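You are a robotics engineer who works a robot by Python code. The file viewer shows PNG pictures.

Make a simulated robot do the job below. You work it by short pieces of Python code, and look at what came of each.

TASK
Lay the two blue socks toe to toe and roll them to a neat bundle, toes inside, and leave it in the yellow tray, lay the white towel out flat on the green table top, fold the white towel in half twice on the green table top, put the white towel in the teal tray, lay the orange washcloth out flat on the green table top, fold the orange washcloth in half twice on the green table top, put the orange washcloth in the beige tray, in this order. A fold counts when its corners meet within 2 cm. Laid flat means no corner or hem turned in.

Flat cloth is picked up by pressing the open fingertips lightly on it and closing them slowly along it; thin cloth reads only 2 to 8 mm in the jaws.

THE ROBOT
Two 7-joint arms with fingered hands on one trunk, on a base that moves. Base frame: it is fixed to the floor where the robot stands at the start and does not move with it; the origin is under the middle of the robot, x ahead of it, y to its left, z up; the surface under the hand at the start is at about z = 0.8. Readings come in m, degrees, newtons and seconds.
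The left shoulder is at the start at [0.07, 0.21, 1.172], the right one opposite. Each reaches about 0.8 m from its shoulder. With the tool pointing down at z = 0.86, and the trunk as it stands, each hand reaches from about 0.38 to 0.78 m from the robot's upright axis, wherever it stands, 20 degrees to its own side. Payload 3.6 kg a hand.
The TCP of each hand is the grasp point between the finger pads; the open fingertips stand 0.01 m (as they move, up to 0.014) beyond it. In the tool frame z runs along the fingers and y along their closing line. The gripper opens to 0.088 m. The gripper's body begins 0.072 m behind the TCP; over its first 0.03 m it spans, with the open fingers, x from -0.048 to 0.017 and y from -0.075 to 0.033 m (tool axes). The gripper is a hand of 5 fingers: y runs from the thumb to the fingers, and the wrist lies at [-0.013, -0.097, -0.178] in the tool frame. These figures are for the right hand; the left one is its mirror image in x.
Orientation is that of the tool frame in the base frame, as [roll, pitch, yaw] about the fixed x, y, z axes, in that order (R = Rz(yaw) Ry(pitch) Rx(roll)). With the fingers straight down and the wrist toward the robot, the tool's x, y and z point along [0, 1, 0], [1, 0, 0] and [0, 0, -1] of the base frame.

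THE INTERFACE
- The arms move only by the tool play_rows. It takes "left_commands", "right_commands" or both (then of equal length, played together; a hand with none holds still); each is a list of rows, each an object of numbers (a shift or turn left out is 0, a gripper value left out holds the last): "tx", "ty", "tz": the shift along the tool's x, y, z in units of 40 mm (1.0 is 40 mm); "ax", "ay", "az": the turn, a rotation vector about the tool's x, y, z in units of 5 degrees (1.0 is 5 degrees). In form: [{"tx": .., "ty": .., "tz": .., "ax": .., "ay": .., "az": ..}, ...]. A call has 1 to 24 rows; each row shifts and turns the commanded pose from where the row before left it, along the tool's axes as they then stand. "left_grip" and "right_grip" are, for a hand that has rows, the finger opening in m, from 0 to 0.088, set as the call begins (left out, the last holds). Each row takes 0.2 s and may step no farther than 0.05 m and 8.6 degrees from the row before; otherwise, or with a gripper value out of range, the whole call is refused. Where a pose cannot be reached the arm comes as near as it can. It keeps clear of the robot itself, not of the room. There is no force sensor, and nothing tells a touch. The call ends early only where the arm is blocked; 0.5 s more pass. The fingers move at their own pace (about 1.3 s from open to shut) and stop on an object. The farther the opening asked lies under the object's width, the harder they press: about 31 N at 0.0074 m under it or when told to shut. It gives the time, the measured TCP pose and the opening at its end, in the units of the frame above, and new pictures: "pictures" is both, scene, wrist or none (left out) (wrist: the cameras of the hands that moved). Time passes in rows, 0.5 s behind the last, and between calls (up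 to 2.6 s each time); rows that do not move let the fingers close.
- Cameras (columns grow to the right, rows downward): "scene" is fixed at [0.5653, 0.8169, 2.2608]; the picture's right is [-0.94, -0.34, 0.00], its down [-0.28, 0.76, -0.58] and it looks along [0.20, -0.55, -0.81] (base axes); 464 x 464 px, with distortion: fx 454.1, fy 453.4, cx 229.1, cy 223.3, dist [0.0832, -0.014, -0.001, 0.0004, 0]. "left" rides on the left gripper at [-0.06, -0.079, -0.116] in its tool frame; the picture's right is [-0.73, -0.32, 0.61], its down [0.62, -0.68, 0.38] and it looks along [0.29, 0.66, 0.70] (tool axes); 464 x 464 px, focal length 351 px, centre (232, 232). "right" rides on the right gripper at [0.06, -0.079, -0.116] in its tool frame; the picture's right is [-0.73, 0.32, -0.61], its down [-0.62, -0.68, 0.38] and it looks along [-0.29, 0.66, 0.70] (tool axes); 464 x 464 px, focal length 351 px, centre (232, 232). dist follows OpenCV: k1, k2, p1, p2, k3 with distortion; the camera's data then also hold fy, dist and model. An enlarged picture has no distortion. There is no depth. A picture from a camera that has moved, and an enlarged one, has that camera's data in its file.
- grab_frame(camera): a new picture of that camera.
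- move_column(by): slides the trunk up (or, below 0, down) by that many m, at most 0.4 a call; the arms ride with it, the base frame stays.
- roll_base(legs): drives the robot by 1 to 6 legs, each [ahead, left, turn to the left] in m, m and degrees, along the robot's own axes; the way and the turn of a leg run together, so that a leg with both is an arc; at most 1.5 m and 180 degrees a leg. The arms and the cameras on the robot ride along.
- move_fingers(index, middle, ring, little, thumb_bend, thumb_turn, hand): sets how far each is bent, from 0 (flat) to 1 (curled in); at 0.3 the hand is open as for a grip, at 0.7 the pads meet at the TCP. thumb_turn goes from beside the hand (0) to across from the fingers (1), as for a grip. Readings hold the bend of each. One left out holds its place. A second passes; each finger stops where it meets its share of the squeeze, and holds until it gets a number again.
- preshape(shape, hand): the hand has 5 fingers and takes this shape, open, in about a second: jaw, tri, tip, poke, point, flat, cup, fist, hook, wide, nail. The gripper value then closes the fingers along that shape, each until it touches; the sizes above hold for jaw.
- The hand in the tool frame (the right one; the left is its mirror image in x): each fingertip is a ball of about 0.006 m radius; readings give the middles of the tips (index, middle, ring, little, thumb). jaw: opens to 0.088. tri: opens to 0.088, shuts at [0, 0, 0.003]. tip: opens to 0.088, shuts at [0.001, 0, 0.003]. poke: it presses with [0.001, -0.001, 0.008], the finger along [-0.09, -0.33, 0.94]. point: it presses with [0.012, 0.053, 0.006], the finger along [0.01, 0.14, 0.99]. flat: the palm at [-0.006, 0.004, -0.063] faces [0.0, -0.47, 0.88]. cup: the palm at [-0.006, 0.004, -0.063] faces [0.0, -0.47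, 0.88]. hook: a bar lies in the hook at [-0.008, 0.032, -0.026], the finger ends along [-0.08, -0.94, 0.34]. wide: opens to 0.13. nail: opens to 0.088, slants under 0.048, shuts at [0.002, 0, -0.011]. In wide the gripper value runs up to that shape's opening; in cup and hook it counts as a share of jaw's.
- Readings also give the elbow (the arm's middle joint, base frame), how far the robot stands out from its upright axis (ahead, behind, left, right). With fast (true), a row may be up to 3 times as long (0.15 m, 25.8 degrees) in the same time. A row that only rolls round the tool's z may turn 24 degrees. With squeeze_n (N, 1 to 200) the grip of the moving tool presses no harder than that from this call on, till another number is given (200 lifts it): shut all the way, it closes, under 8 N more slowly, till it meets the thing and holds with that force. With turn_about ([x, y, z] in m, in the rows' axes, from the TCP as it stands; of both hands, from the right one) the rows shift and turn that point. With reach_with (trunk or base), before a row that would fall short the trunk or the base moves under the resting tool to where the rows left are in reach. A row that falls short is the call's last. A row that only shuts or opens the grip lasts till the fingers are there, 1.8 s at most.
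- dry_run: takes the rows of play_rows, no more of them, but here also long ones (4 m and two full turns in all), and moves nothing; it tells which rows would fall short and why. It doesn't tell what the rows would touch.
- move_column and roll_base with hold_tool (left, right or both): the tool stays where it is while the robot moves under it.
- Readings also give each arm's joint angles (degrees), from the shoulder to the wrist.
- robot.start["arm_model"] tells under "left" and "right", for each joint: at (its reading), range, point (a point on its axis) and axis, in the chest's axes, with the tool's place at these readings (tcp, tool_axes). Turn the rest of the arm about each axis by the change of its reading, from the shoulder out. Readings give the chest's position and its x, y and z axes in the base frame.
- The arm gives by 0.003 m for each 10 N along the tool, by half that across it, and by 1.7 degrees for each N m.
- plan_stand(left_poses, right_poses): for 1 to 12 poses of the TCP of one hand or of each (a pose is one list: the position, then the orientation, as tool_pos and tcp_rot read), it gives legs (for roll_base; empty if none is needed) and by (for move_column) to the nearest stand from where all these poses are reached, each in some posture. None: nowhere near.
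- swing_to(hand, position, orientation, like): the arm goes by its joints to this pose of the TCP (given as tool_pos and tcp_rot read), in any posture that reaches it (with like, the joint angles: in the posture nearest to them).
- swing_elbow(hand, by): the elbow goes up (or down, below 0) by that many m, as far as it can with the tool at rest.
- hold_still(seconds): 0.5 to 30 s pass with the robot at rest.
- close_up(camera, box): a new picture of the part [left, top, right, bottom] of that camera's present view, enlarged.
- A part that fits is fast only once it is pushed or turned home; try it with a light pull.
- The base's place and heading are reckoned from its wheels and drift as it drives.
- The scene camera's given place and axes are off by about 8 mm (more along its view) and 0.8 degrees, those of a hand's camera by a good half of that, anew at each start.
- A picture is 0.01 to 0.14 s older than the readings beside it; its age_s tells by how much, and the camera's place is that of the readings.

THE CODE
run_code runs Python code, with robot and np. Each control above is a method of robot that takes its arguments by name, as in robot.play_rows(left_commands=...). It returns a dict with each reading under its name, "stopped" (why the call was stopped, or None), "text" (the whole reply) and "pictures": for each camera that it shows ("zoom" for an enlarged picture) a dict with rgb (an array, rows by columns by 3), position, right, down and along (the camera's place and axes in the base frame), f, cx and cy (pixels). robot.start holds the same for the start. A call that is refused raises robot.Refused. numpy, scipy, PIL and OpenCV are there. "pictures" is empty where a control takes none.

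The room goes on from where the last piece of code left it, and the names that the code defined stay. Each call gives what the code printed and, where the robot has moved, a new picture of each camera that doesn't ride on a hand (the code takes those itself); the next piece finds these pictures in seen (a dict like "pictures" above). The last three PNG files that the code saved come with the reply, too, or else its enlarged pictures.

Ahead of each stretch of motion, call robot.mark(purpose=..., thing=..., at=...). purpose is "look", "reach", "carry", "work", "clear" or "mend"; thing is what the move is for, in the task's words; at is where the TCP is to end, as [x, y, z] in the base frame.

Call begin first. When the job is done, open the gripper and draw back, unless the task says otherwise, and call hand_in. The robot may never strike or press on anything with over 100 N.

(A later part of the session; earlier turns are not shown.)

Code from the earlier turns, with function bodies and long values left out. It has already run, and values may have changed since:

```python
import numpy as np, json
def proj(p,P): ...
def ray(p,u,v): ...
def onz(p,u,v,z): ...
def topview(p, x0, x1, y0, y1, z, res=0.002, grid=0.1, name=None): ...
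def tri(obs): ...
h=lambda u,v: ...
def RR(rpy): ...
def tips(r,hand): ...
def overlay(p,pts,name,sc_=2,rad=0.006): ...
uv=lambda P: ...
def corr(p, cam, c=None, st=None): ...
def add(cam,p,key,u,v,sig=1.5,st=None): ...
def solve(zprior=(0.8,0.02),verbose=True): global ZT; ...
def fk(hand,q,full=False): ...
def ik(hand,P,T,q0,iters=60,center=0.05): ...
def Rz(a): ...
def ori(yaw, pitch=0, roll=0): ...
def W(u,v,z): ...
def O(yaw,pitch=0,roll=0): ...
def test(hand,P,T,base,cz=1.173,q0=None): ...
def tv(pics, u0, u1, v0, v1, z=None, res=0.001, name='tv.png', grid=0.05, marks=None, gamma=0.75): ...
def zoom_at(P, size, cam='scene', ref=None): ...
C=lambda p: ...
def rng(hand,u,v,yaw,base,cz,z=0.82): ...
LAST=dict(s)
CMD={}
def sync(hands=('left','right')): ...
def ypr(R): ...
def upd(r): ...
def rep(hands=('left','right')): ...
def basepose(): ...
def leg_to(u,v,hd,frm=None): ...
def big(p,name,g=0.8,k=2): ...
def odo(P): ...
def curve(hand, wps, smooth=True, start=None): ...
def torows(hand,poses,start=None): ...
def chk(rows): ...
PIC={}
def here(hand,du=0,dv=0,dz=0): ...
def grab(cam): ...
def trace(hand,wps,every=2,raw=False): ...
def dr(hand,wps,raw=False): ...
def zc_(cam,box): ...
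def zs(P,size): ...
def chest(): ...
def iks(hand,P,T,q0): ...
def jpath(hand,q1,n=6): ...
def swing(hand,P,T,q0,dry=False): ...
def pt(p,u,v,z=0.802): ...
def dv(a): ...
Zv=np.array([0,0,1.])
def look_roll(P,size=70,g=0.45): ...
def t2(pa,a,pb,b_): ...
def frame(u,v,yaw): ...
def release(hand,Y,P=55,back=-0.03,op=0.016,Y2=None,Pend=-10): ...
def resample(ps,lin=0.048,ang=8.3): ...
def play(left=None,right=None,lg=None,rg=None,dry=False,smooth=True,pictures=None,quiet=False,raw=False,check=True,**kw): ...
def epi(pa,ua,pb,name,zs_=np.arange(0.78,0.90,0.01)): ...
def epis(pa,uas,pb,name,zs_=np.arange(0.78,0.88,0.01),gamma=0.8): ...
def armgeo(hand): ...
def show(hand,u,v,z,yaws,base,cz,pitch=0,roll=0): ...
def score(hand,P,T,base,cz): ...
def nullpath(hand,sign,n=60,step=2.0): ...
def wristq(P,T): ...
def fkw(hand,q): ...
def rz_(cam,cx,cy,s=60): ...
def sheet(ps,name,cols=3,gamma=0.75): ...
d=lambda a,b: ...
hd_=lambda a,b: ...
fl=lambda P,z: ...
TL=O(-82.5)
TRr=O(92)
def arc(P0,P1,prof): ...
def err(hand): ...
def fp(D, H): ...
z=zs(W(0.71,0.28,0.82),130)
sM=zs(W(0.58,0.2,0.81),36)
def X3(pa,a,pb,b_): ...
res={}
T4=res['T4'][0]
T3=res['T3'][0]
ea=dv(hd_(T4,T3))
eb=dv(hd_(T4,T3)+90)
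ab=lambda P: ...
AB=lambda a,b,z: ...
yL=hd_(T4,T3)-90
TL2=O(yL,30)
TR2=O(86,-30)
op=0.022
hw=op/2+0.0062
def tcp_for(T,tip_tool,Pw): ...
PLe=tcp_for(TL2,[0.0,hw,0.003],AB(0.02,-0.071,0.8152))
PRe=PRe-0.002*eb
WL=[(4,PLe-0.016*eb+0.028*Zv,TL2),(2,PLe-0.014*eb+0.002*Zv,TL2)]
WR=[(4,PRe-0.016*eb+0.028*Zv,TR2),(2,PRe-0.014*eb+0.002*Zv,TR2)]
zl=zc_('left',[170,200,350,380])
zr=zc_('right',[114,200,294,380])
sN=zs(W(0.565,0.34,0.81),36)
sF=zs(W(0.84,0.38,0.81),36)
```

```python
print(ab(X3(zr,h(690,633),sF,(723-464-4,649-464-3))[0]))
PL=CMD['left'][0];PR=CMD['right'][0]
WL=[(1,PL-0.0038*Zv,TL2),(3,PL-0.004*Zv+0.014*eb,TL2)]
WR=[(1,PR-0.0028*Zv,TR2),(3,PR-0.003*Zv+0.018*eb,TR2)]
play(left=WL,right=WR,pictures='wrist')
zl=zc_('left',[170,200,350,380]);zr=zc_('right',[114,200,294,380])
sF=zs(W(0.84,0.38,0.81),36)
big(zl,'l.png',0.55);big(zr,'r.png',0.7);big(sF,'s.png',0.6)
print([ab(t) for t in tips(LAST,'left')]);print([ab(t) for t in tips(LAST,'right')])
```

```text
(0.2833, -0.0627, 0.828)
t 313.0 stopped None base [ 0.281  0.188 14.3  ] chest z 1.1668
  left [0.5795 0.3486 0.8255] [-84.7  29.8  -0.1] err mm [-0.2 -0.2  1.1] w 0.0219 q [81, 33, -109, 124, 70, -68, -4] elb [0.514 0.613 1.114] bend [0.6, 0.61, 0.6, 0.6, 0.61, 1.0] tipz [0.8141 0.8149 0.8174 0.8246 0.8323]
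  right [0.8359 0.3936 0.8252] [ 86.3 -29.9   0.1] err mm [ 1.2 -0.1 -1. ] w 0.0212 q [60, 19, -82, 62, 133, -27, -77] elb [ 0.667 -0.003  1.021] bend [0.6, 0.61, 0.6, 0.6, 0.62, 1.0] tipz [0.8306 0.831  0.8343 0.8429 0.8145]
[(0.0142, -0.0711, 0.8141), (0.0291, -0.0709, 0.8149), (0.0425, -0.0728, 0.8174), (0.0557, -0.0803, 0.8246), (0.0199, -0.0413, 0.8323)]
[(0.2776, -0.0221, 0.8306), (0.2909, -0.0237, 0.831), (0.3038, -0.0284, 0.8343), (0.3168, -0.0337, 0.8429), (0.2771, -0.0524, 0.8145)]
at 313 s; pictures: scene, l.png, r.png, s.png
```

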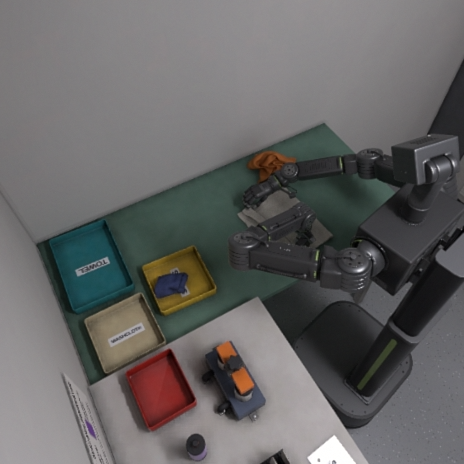

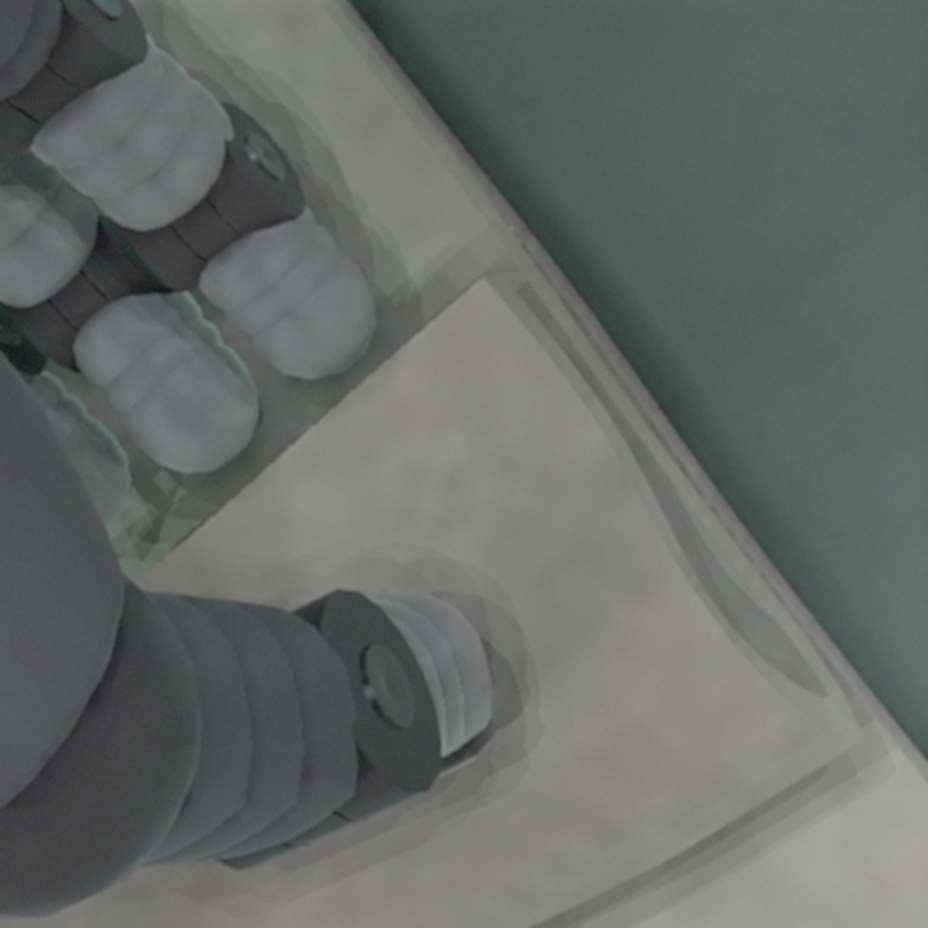

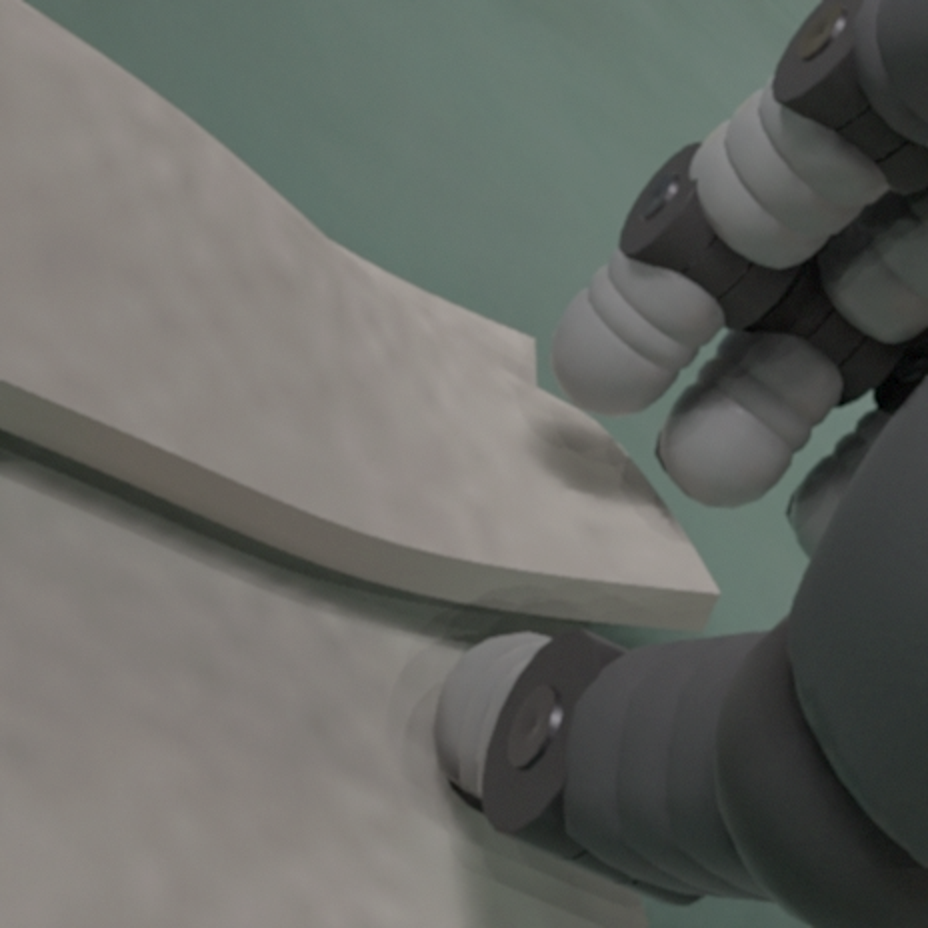

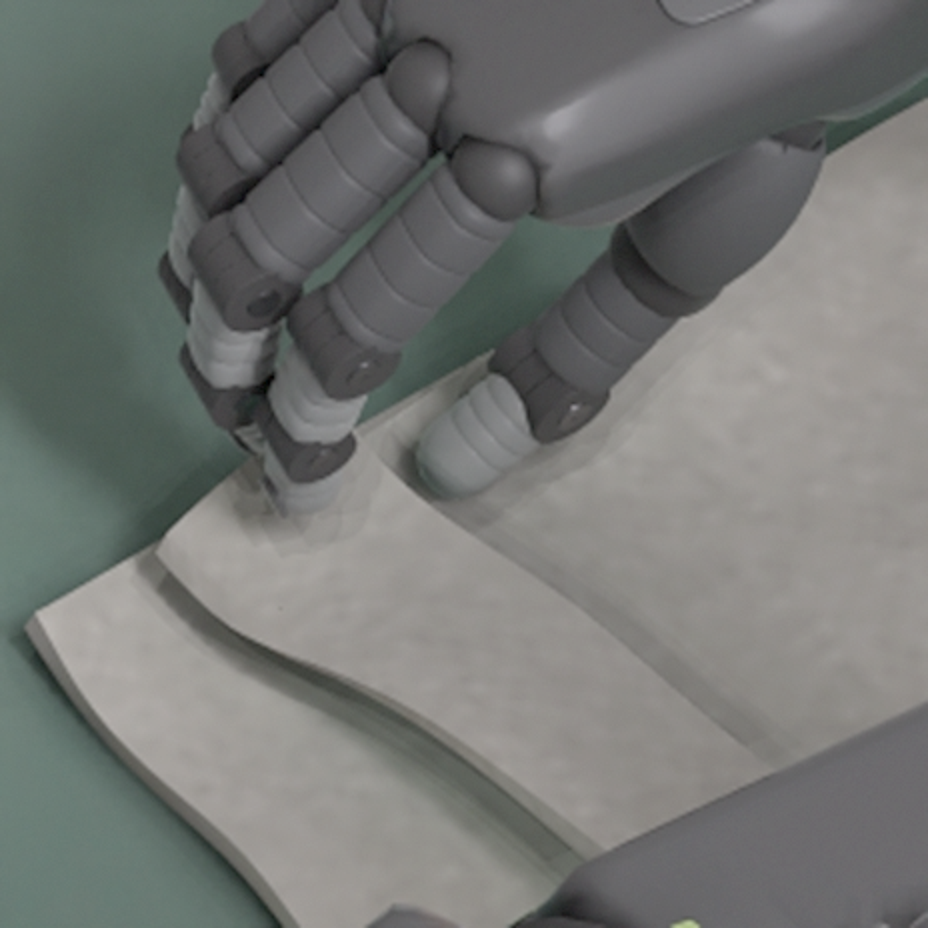

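```python
print('near hem',ab(onz(zl,*h(486,277),0.8195)),'near fold',ab(onz(zl,*h(862,735),0.815)))
print('far corner',ab(X3(zr,h(718,594),sF,h(325,405))[0]),ab(onz(zr,*h(718,594),0.824)),'hem',ab(onz(zr,*h(520,570),0.821)),'T3',ab(X3(zr,h(535,340),sF,h(38,612))[0]))
print('far fold',[ab(onz(sF,*h(*q),0.814)) for q in [(160,560),(230,625),(330,675)]],'hem',[ab(onz(sF,*h(*q),0.821)) for q in [(400,480),(470,530)]])
```

```text
near hem (-0.0021, -0.0633, 0.8195) near fold (-0.0024, -0.0177, 0.815)
far corner (0.2929, -0.0349, 0.8245) (0.294, -0.0338, 0.824) hem (0.2724, -0.0421, 0.821) T3 (0.2933, 0.0187, 0.8107)
far fold [(0.2894, -0.0013, 0.814), (0.2732, -0.0028, 0.814), (0.2567, -0.0097, 0.814)] hem [(0.2765, -0.0373, 0.821), (0.2625, -0.0403, 0.821)]
at 313 s; pictures: none, as the robot has not moved
```

```python
TL3=O(yL,5);TR3=O(90,-4.5)
opL,opR=0.038,0.030
PL3=tcp_for(TL3,[0.0,opL/2+0.0062,0.003],AB(0.018,-0.0715,0.8176))-np.array([0,0,0.001])
PR3=tcp_for(TR3,[0,-opR/2-0.0062,0.003],AB(0.275,-0.048,0.818))+np.array([0,0,0.0005])
PL=CMD['left'][0];PR=CMD['right'][0]
WL=[(1,PL+0.012*Zv,O(yL,27)),(3,PL3+0.018*Zv,TL3),(2,PL3,TL3)]
WR=[(1,PR+0.012*Zv,O(86,-27)),(3,PR3+0.018*Zv,TR3),(2,PR3,TR3)]
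play(left=WL,right=WR,lg=opL,rg=opR,pictures='wrist')
zl=zc_('left',[170,200,350,380]);zr=zc_('right',[114,200,294,380])
sF=zs(W(0.84,0.39,0.81),36)
big(zl,'l.png',0.55);big(zr,'r.png',0.7);big(sF,'s.png',0.6)
print([ab(t) for t in tips(LAST,'left')]);print([ab(t) for t in tips(LAST,'right')])
```

```text
t 315.5 stopped None base [ 0.281  0.188 14.3  ] chest z 1.1703
  left [0.5771 0.3601 0.8218] [-84.5   4.9   0.2] err mm [0.6 0.6 0. ] w 0.0382 q [74, 52, -105, 125, 80, -44, -29] elb [0.435 0.678 1.102] bend [0.53, 0.53, 0.53, 0.53, 0.53, 1.0] tipz [0.8164 0.8171 0.8198 0.8296 0.8204]
  right [0.8345 0.4059 0.8223] [89.9 -4.3 -0.1] err mm [ 2.2  0.8 -0.9] w 0.0319 q [80, 6, -109, 53, 127, -34, -50] elb [0.69  0.07  1.104] bend [0.56, 0.57, 0.57, 0.56, 0.54, 1.0] tipz [0.8213 0.8205 0.824  0.8343 0.8186]
[(0.0137, -0.0705, 0.8164), (0.0264, -0.0711, 0.8171), (0.0408, -0.0711, 0.8198), (0.0547, -0.074, 0.8296), (0.0187, -0.0217, 0.8204)]
[(0.2771, -0.005, 0.8213), (0.2898, -0.0061, 0.8205), (0.3048, -0.0075, 0.824), (0.318, -0.008, 0.8343), (0.2772, -0.0479, 0.8186)]
at 315 s; pictures: scene, l.png, r.png, s.png
```

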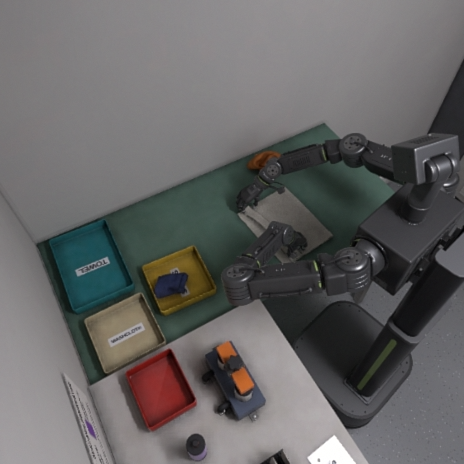

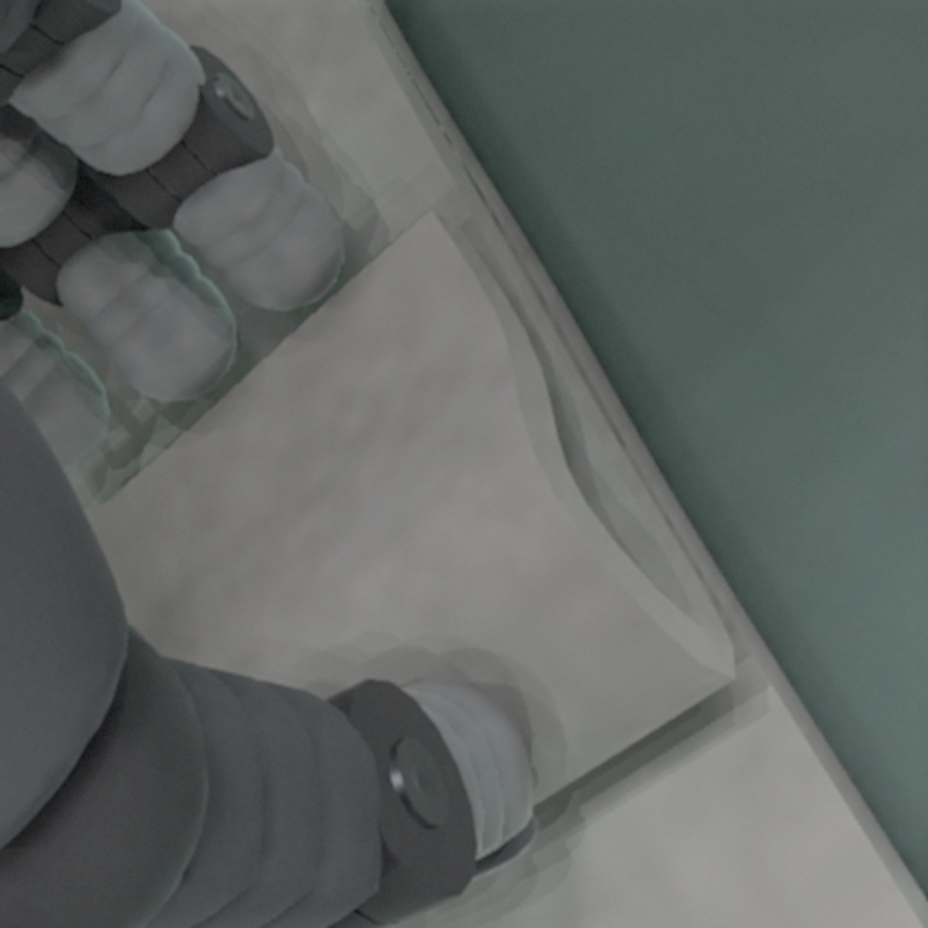

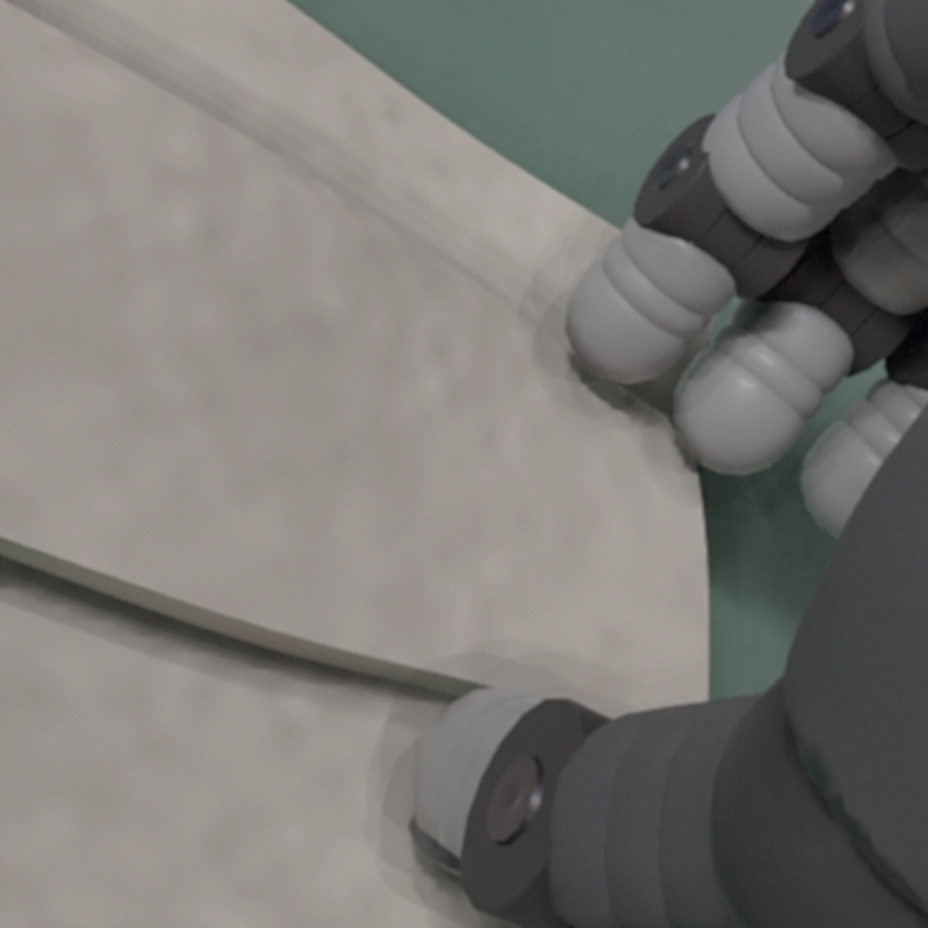

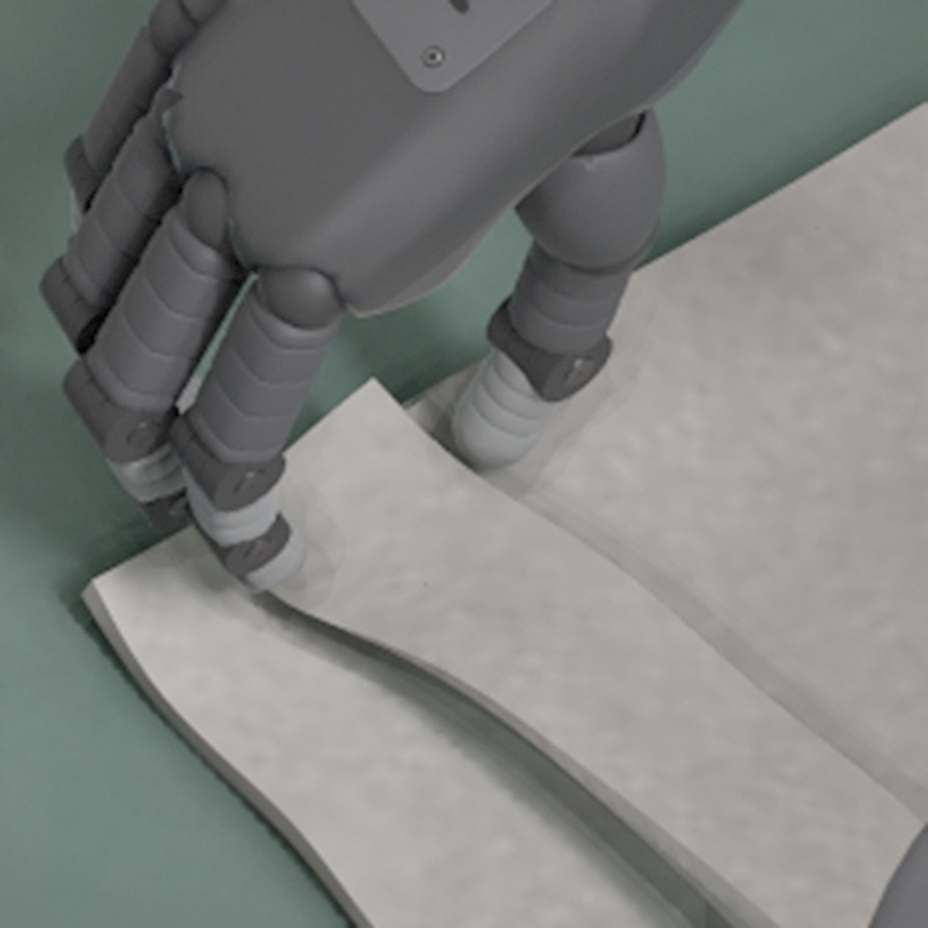

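```python
PL=CMD['left'][0]+0.0004*Zv;PR=CMD['right'][0]-0.0012*Zv
play(left=[(8,PL,TL3)],right=[(1,PR,TR3),(7,PR,TR3)],lg=0,rg=0,squeeze_n=7,pictures='wrist')
zl=zc_('left',[170,200,350,380]);zr=zc_('right',[114,200,294,380])
sF=zs(W(0.84,0.39,0.81),36)
big(zl,'l.png',0.55);big(zr,'r.png',0.7);big(sF,'s.png',0.6)
print([ab(t) for t in tips(LAST,'left')]);print([ab(t) for t in tips(LAST,'right')])
```

```text
t 317.7 stopped None base [ 0.281  0.188 14.3  ] chest z 1.1703
  left [0.5759 0.3588 0.8239] [-84.5   4.9   0.3] err mm [-0.7 -0.7  1.7] w 0.0001 q [74, 52, -105, 125, 80, -44, -29] elb [0.432 0.678 1.104] bend [0.7, 0.7, 0.72, 0.72, 0.7, 1.0] tipz [0.8214 0.8185 0.8232 0.8337 0.8217]
  right [0.8344 0.4054 0.8225] [89.9 -4.3 -0.1] err mm [2.  0.4 0.5] w 0.0 q [80, 6, -109, 53, 127, -34, -50] elb [0.69  0.07  1.104] bend [0.68, 0.7, 0.72, 0.72, 0.7, 1.0] tipz [0.8184 0.8177 0.8227 0.8323 0.8175]
[(0.0114, -0.0483, 0.8214), (0.0261, -0.0511, 0.8185), (0.0404, -0.0469, 0.8232), (0.053, -0.0485, 0.8337), (0.0201, -0.0305, 0.8217)]
[(0.2737, -0.0217, 0.8184), (0.2883, -0.0246, 0.8177), (0.3019, -0.0304, 0.8227), (0.3149, -0.0309, 0.8323), (0.2788, -0.0362, 0.8175)]
at 318 s; pictures: scene, l.png, r.png, s.png
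```

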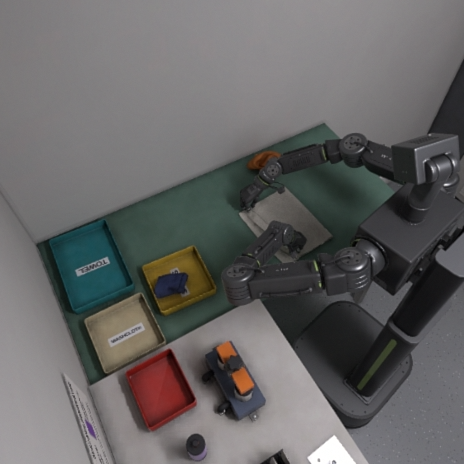

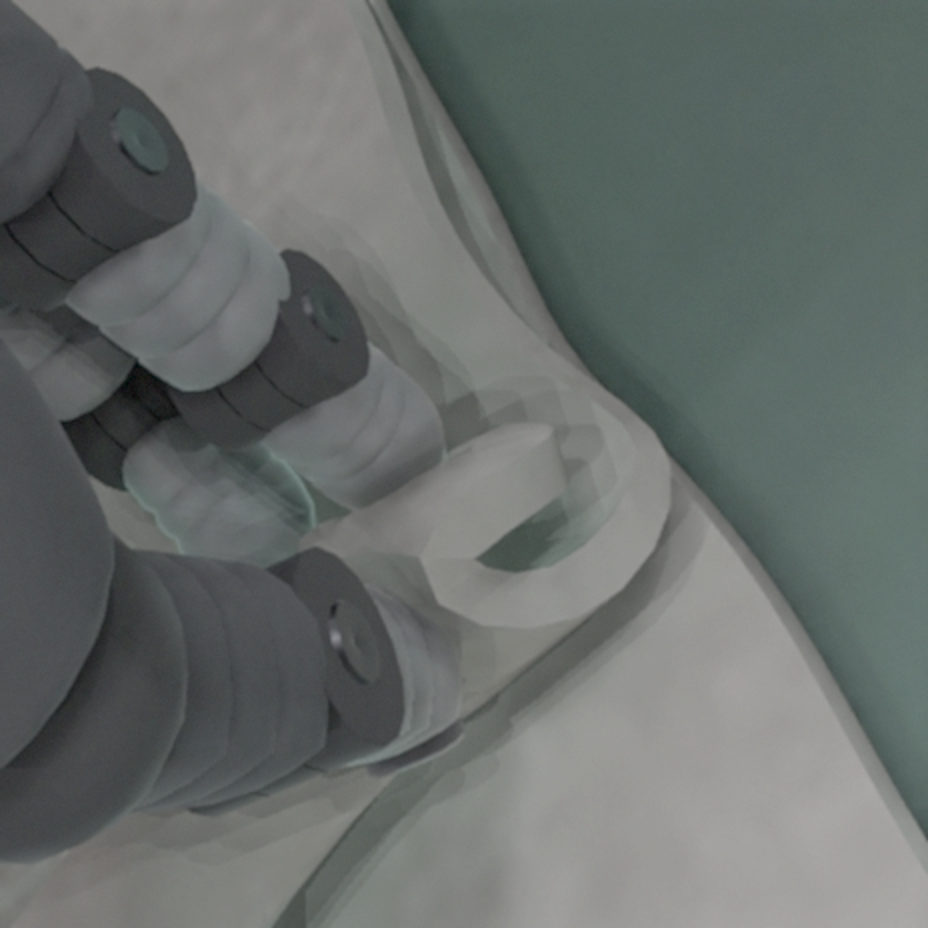

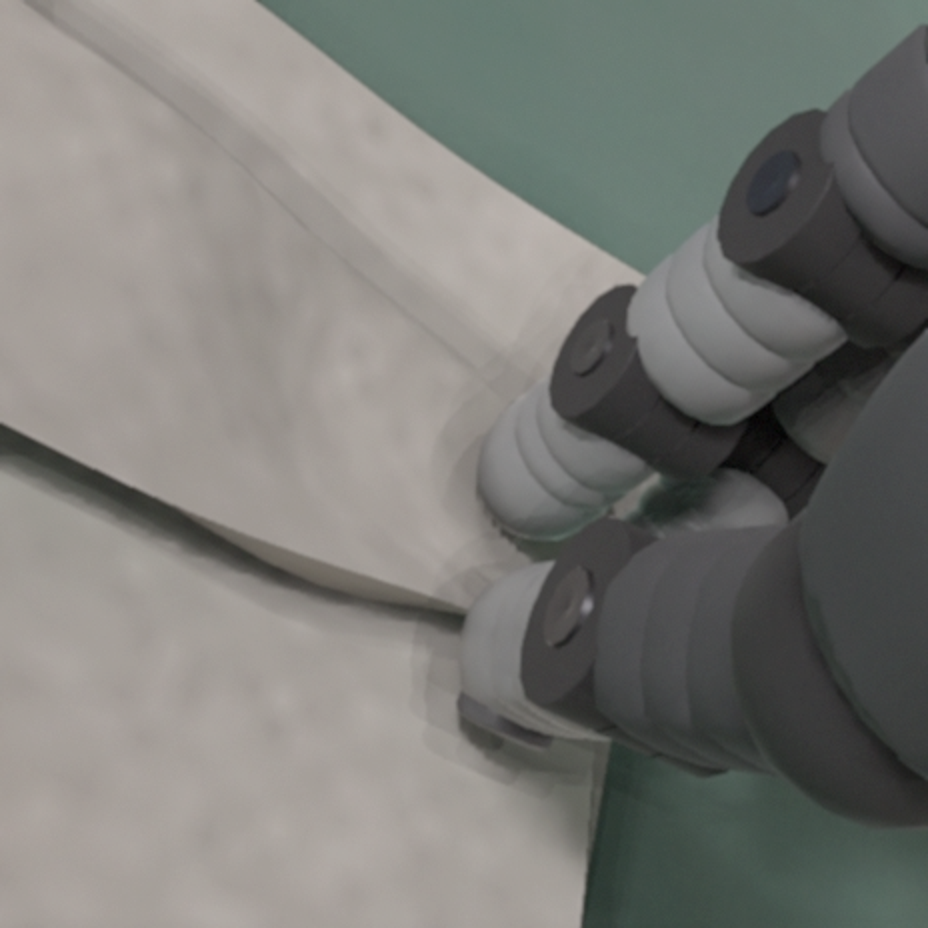

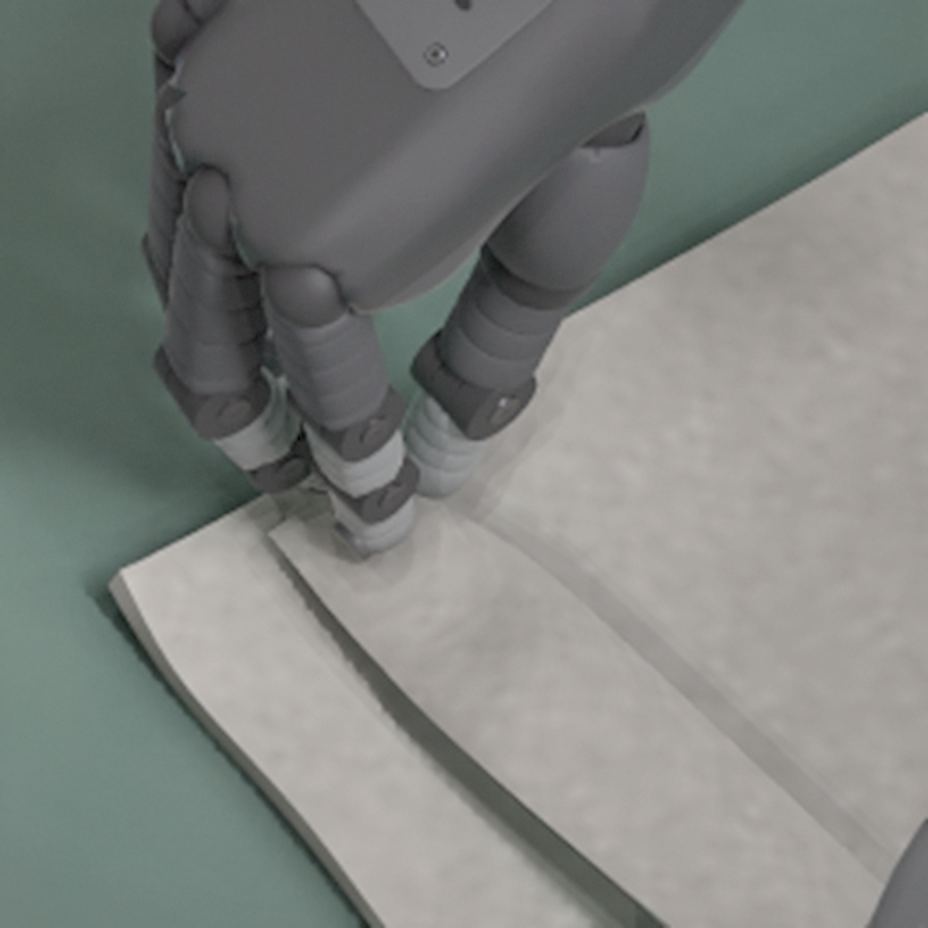

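```python
WL=[(2,PL+0.002*Zv,TL3),(3,PL+0.028*Zv-0.012*eb,TL3)]
WR=[(2,PR+0.002*Zv,TR3),(3,PR+0.028*Zv-0.012*eb,TR3)]
play(left=WL,right=WR,lg=0,rg=0,squeeze_n=14,pictures='wrist')
zl=zc_('left',[150,190,370,410]);zr=zc_('right',[90,190,310,410])
sF=zs(W(0.82,0.38,0.82),60)
big(zl,'l.png',0.55);big(zr,'r.png',0.7);big(sF,'s.png',0.6)
```

```text
t 319.5 stopped None base [ 0.281  0.188 14.3  ] chest z 1.1669
  left [0.5775 0.349  0.8498] [-84.5   4.9   0.2] err mm [-0.3  1.4 -0.4] w 0.0001 q [78, 51, -104, 128, 82, -46, -25] elb [0.445 0.677 1.12 ] bend [0.7, 0.7, 0.72, 0.72, 0.7, 1.0] tipz [0.8467 0.8453 0.849  0.8596 0.8476]
  right [0.8349 0.3946 0.8492] [89.9 -4.3 -0.1] err mm [ 1.3  1.5 -0.8] w 0.0 q [84, 10, -110, 60, 126, -34, -46] elb [0.701 0.049 1.124] bend [0.68, 0.7, 0.72, 0.72, 0.7, 1.0] tipz [0.8462 0.8444 0.8494 0.859  0.8447]
at 320 s; pictures: scene, l.png, r.png, s.png
```

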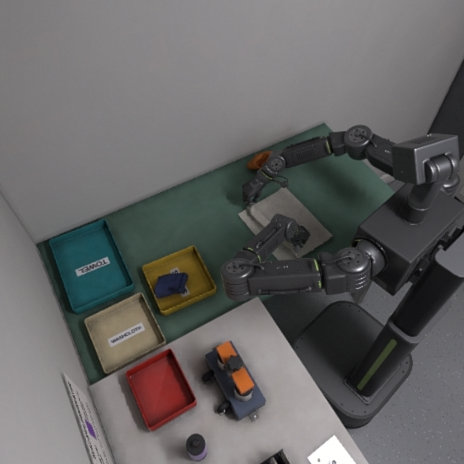

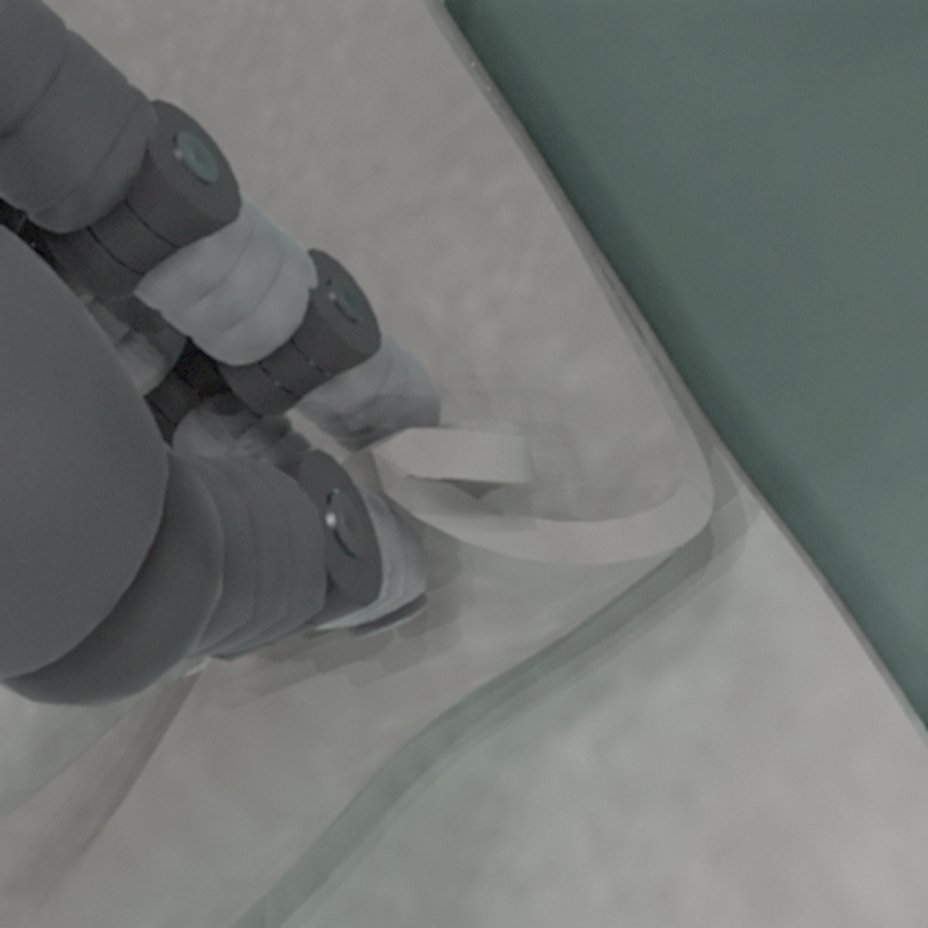

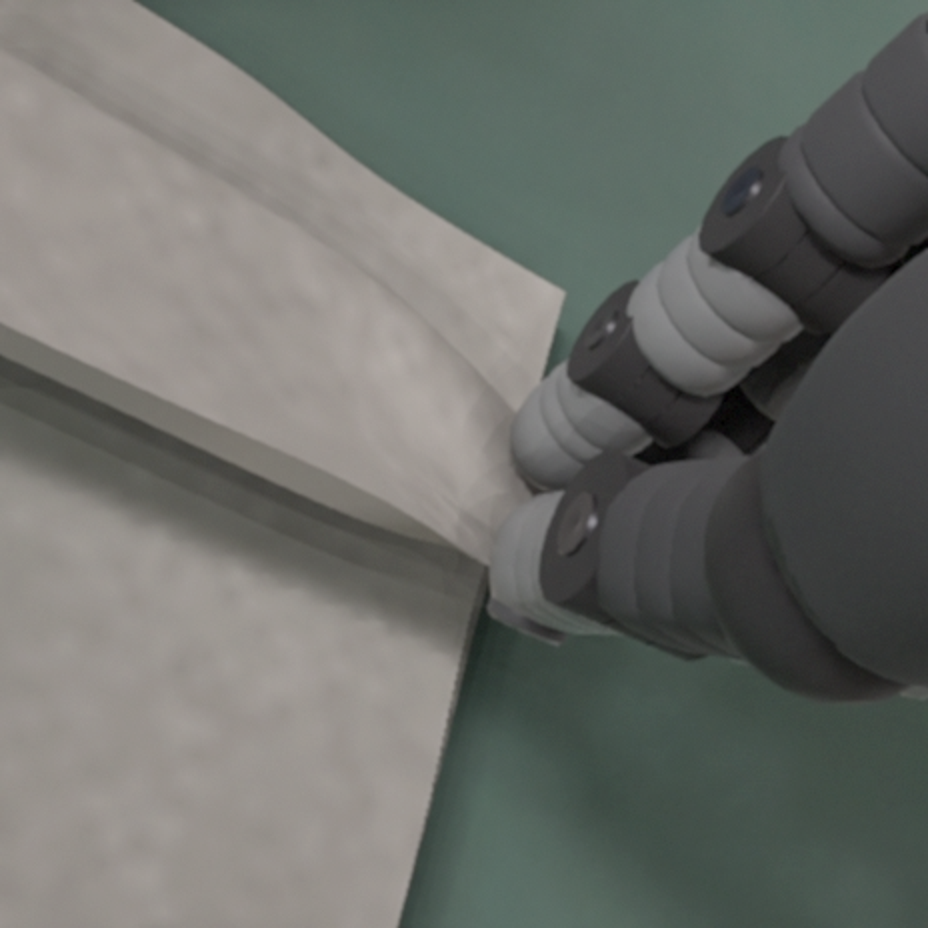

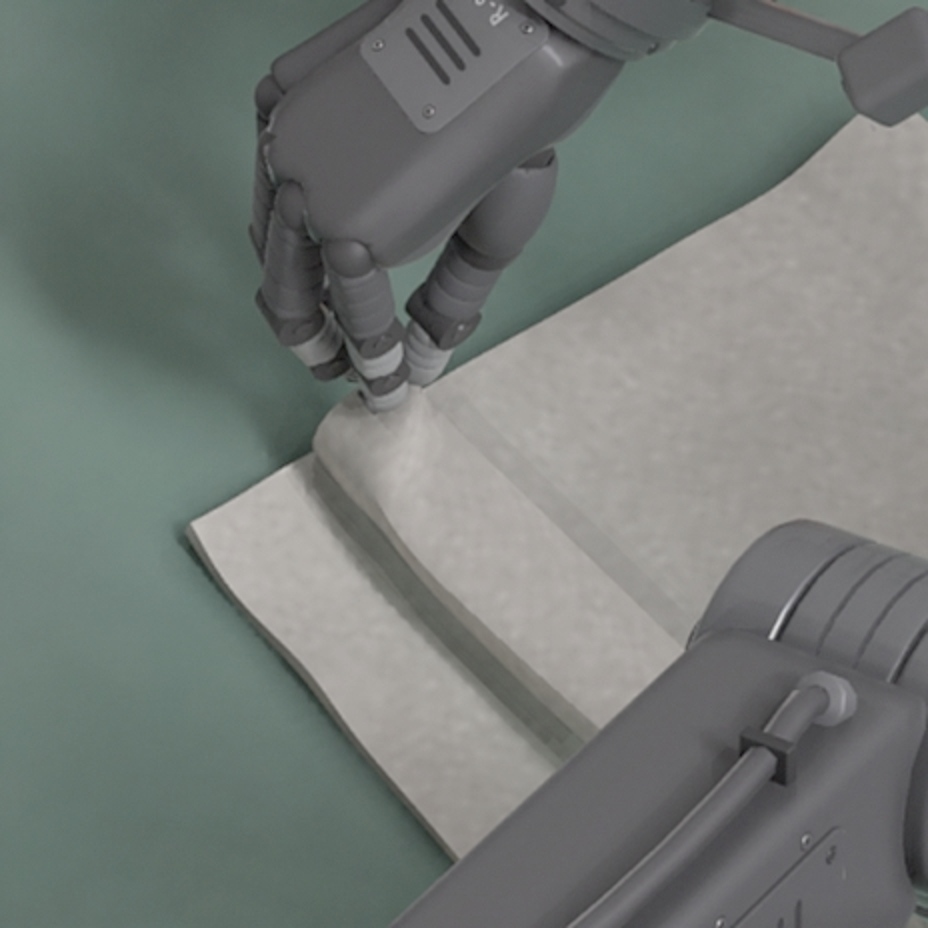

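```python
pl=grab('left')
T3=X3(zr,h(565,292),sF,h(191,524))[0];print(uv(T3))
big(pl,'l.png')
z=zs(W(0.71,0.28,0.82),130); big(z,'z.png')
```

```text
[0.842 0.45  0.811]
at 320 s; pictures: l.png, z.png
```

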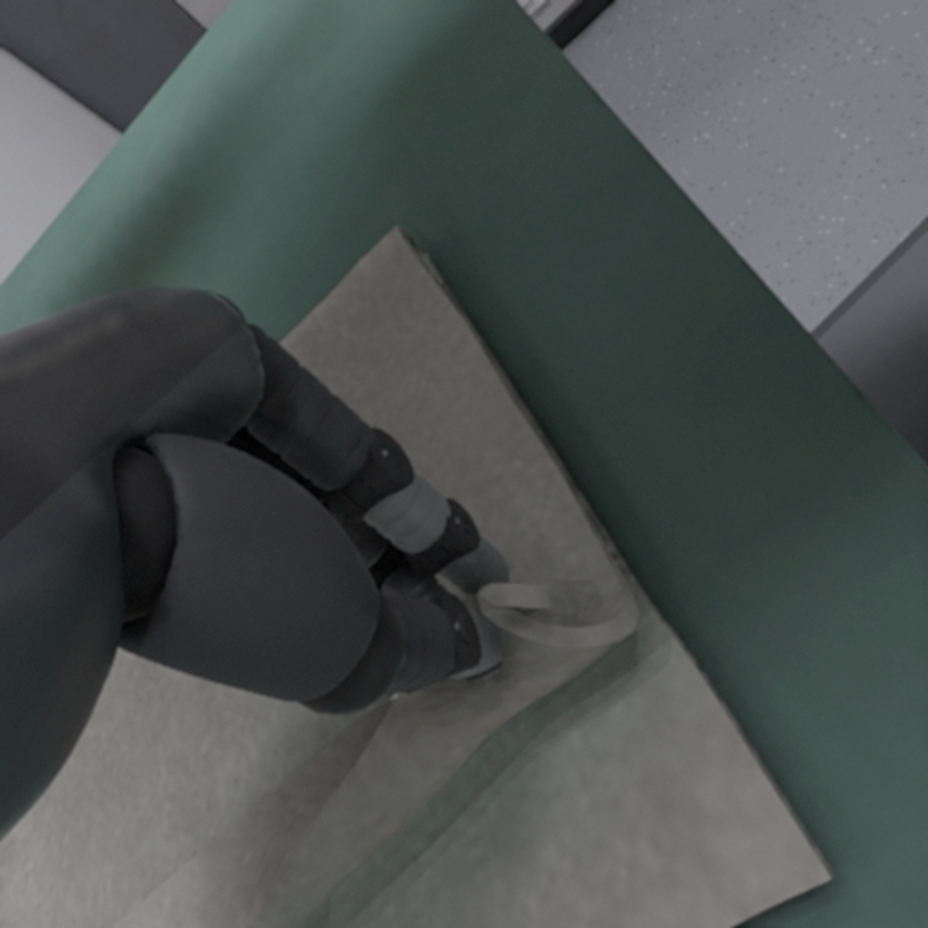

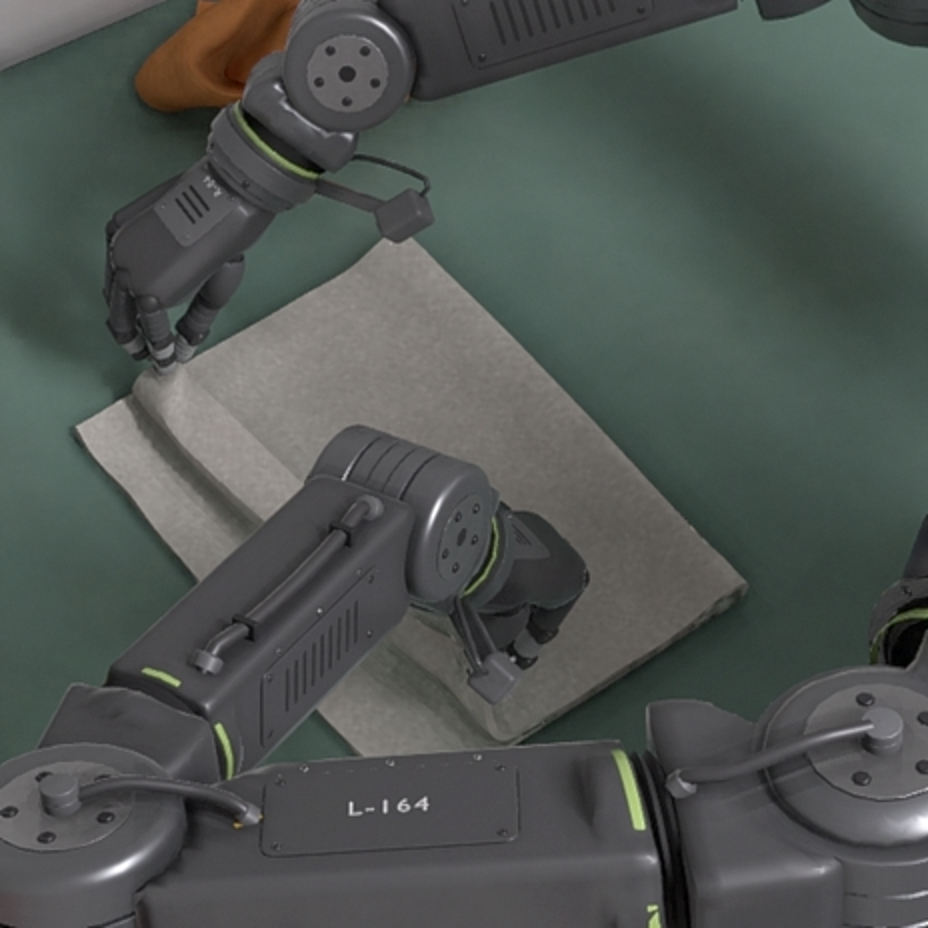

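```python
T4=onz(pl,*h(831,877),0.8035);print(uv(T4),hd_(T4,T3),d(T3,T4))
ea=dv(hd_(T4,T3));eb=dv(hd_(T4,T3)+90)
print(ab(np.array(LAST['left_tool_pos'])),ab(np.array(LAST['right_tool_pos'])))
aL,aR=0.020,0.277
pathL=[(3,0.135,0.10),(3,0.225,0.165),(3,0.335,0.125),(3,0.25,0.16),(3,0.165,0.135),(3,0.087,0.06)]
pathR=[(3,0.122,0.108),(3,0.222,0.183),(3,0.342,0.138),(3,0.25,0.178),(3,0.152,0.143),(3,0.066,0.06)]
WL=[(n,AB(aL,-D,0.812+H),TL) for n,D,H in pathL];WR=[(n,AB(aR,-D,0.812+H),TRr) for n,D,H in pathR]
robot.mark(purpose='mend',thing='white towel',at=[float(x) for x in WR[-1][1]])
play(left=WL,right=WR,pictures='wrist')
z=zs(W(0.71,0.28,0.82),130); big(z,'z.png');big(PIC['left'],'l.png');big(PIC['right'],'r.png')
```

```text
[0.55  0.417 0.804] 6.4 0.2944
(0.02, -0.0705, 0.8498) (0.2808, -0.0538, 0.8492)
t 324.0 stopped None base [ 0.281  0.188 14.3  ] chest z 1.1671
  left [0.5805 0.3342 0.8705] [-82.8  -0.1  -0.1] err mm [ 1.1  1.7 -1.5] w 0.0001 q [76, 52, -101, 129, 84, -44, -24] elb [0.435 0.679 1.113] bend [0.7, 0.7, 0.72, 0.72, 0.7, 1.0] tipz [0.8676 0.8662 0.8696 0.8801 0.8674]
  right [0.8309 0.3838 0.8734] [92.  0.  0.] err mm [-1.5  1.7  1.4] w 0.0 q [88, 10, -112, 63, 124, -39, -43] elb [0.702 0.049 1.15 ] bend [0.68, 0.7, 0.72, 0.72, 0.7, 1.0] tipz [0.8701 0.8683 0.8736 0.8831 0.8695]
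at 324 s; pictures: scene, z.png, l.png, r.png
```

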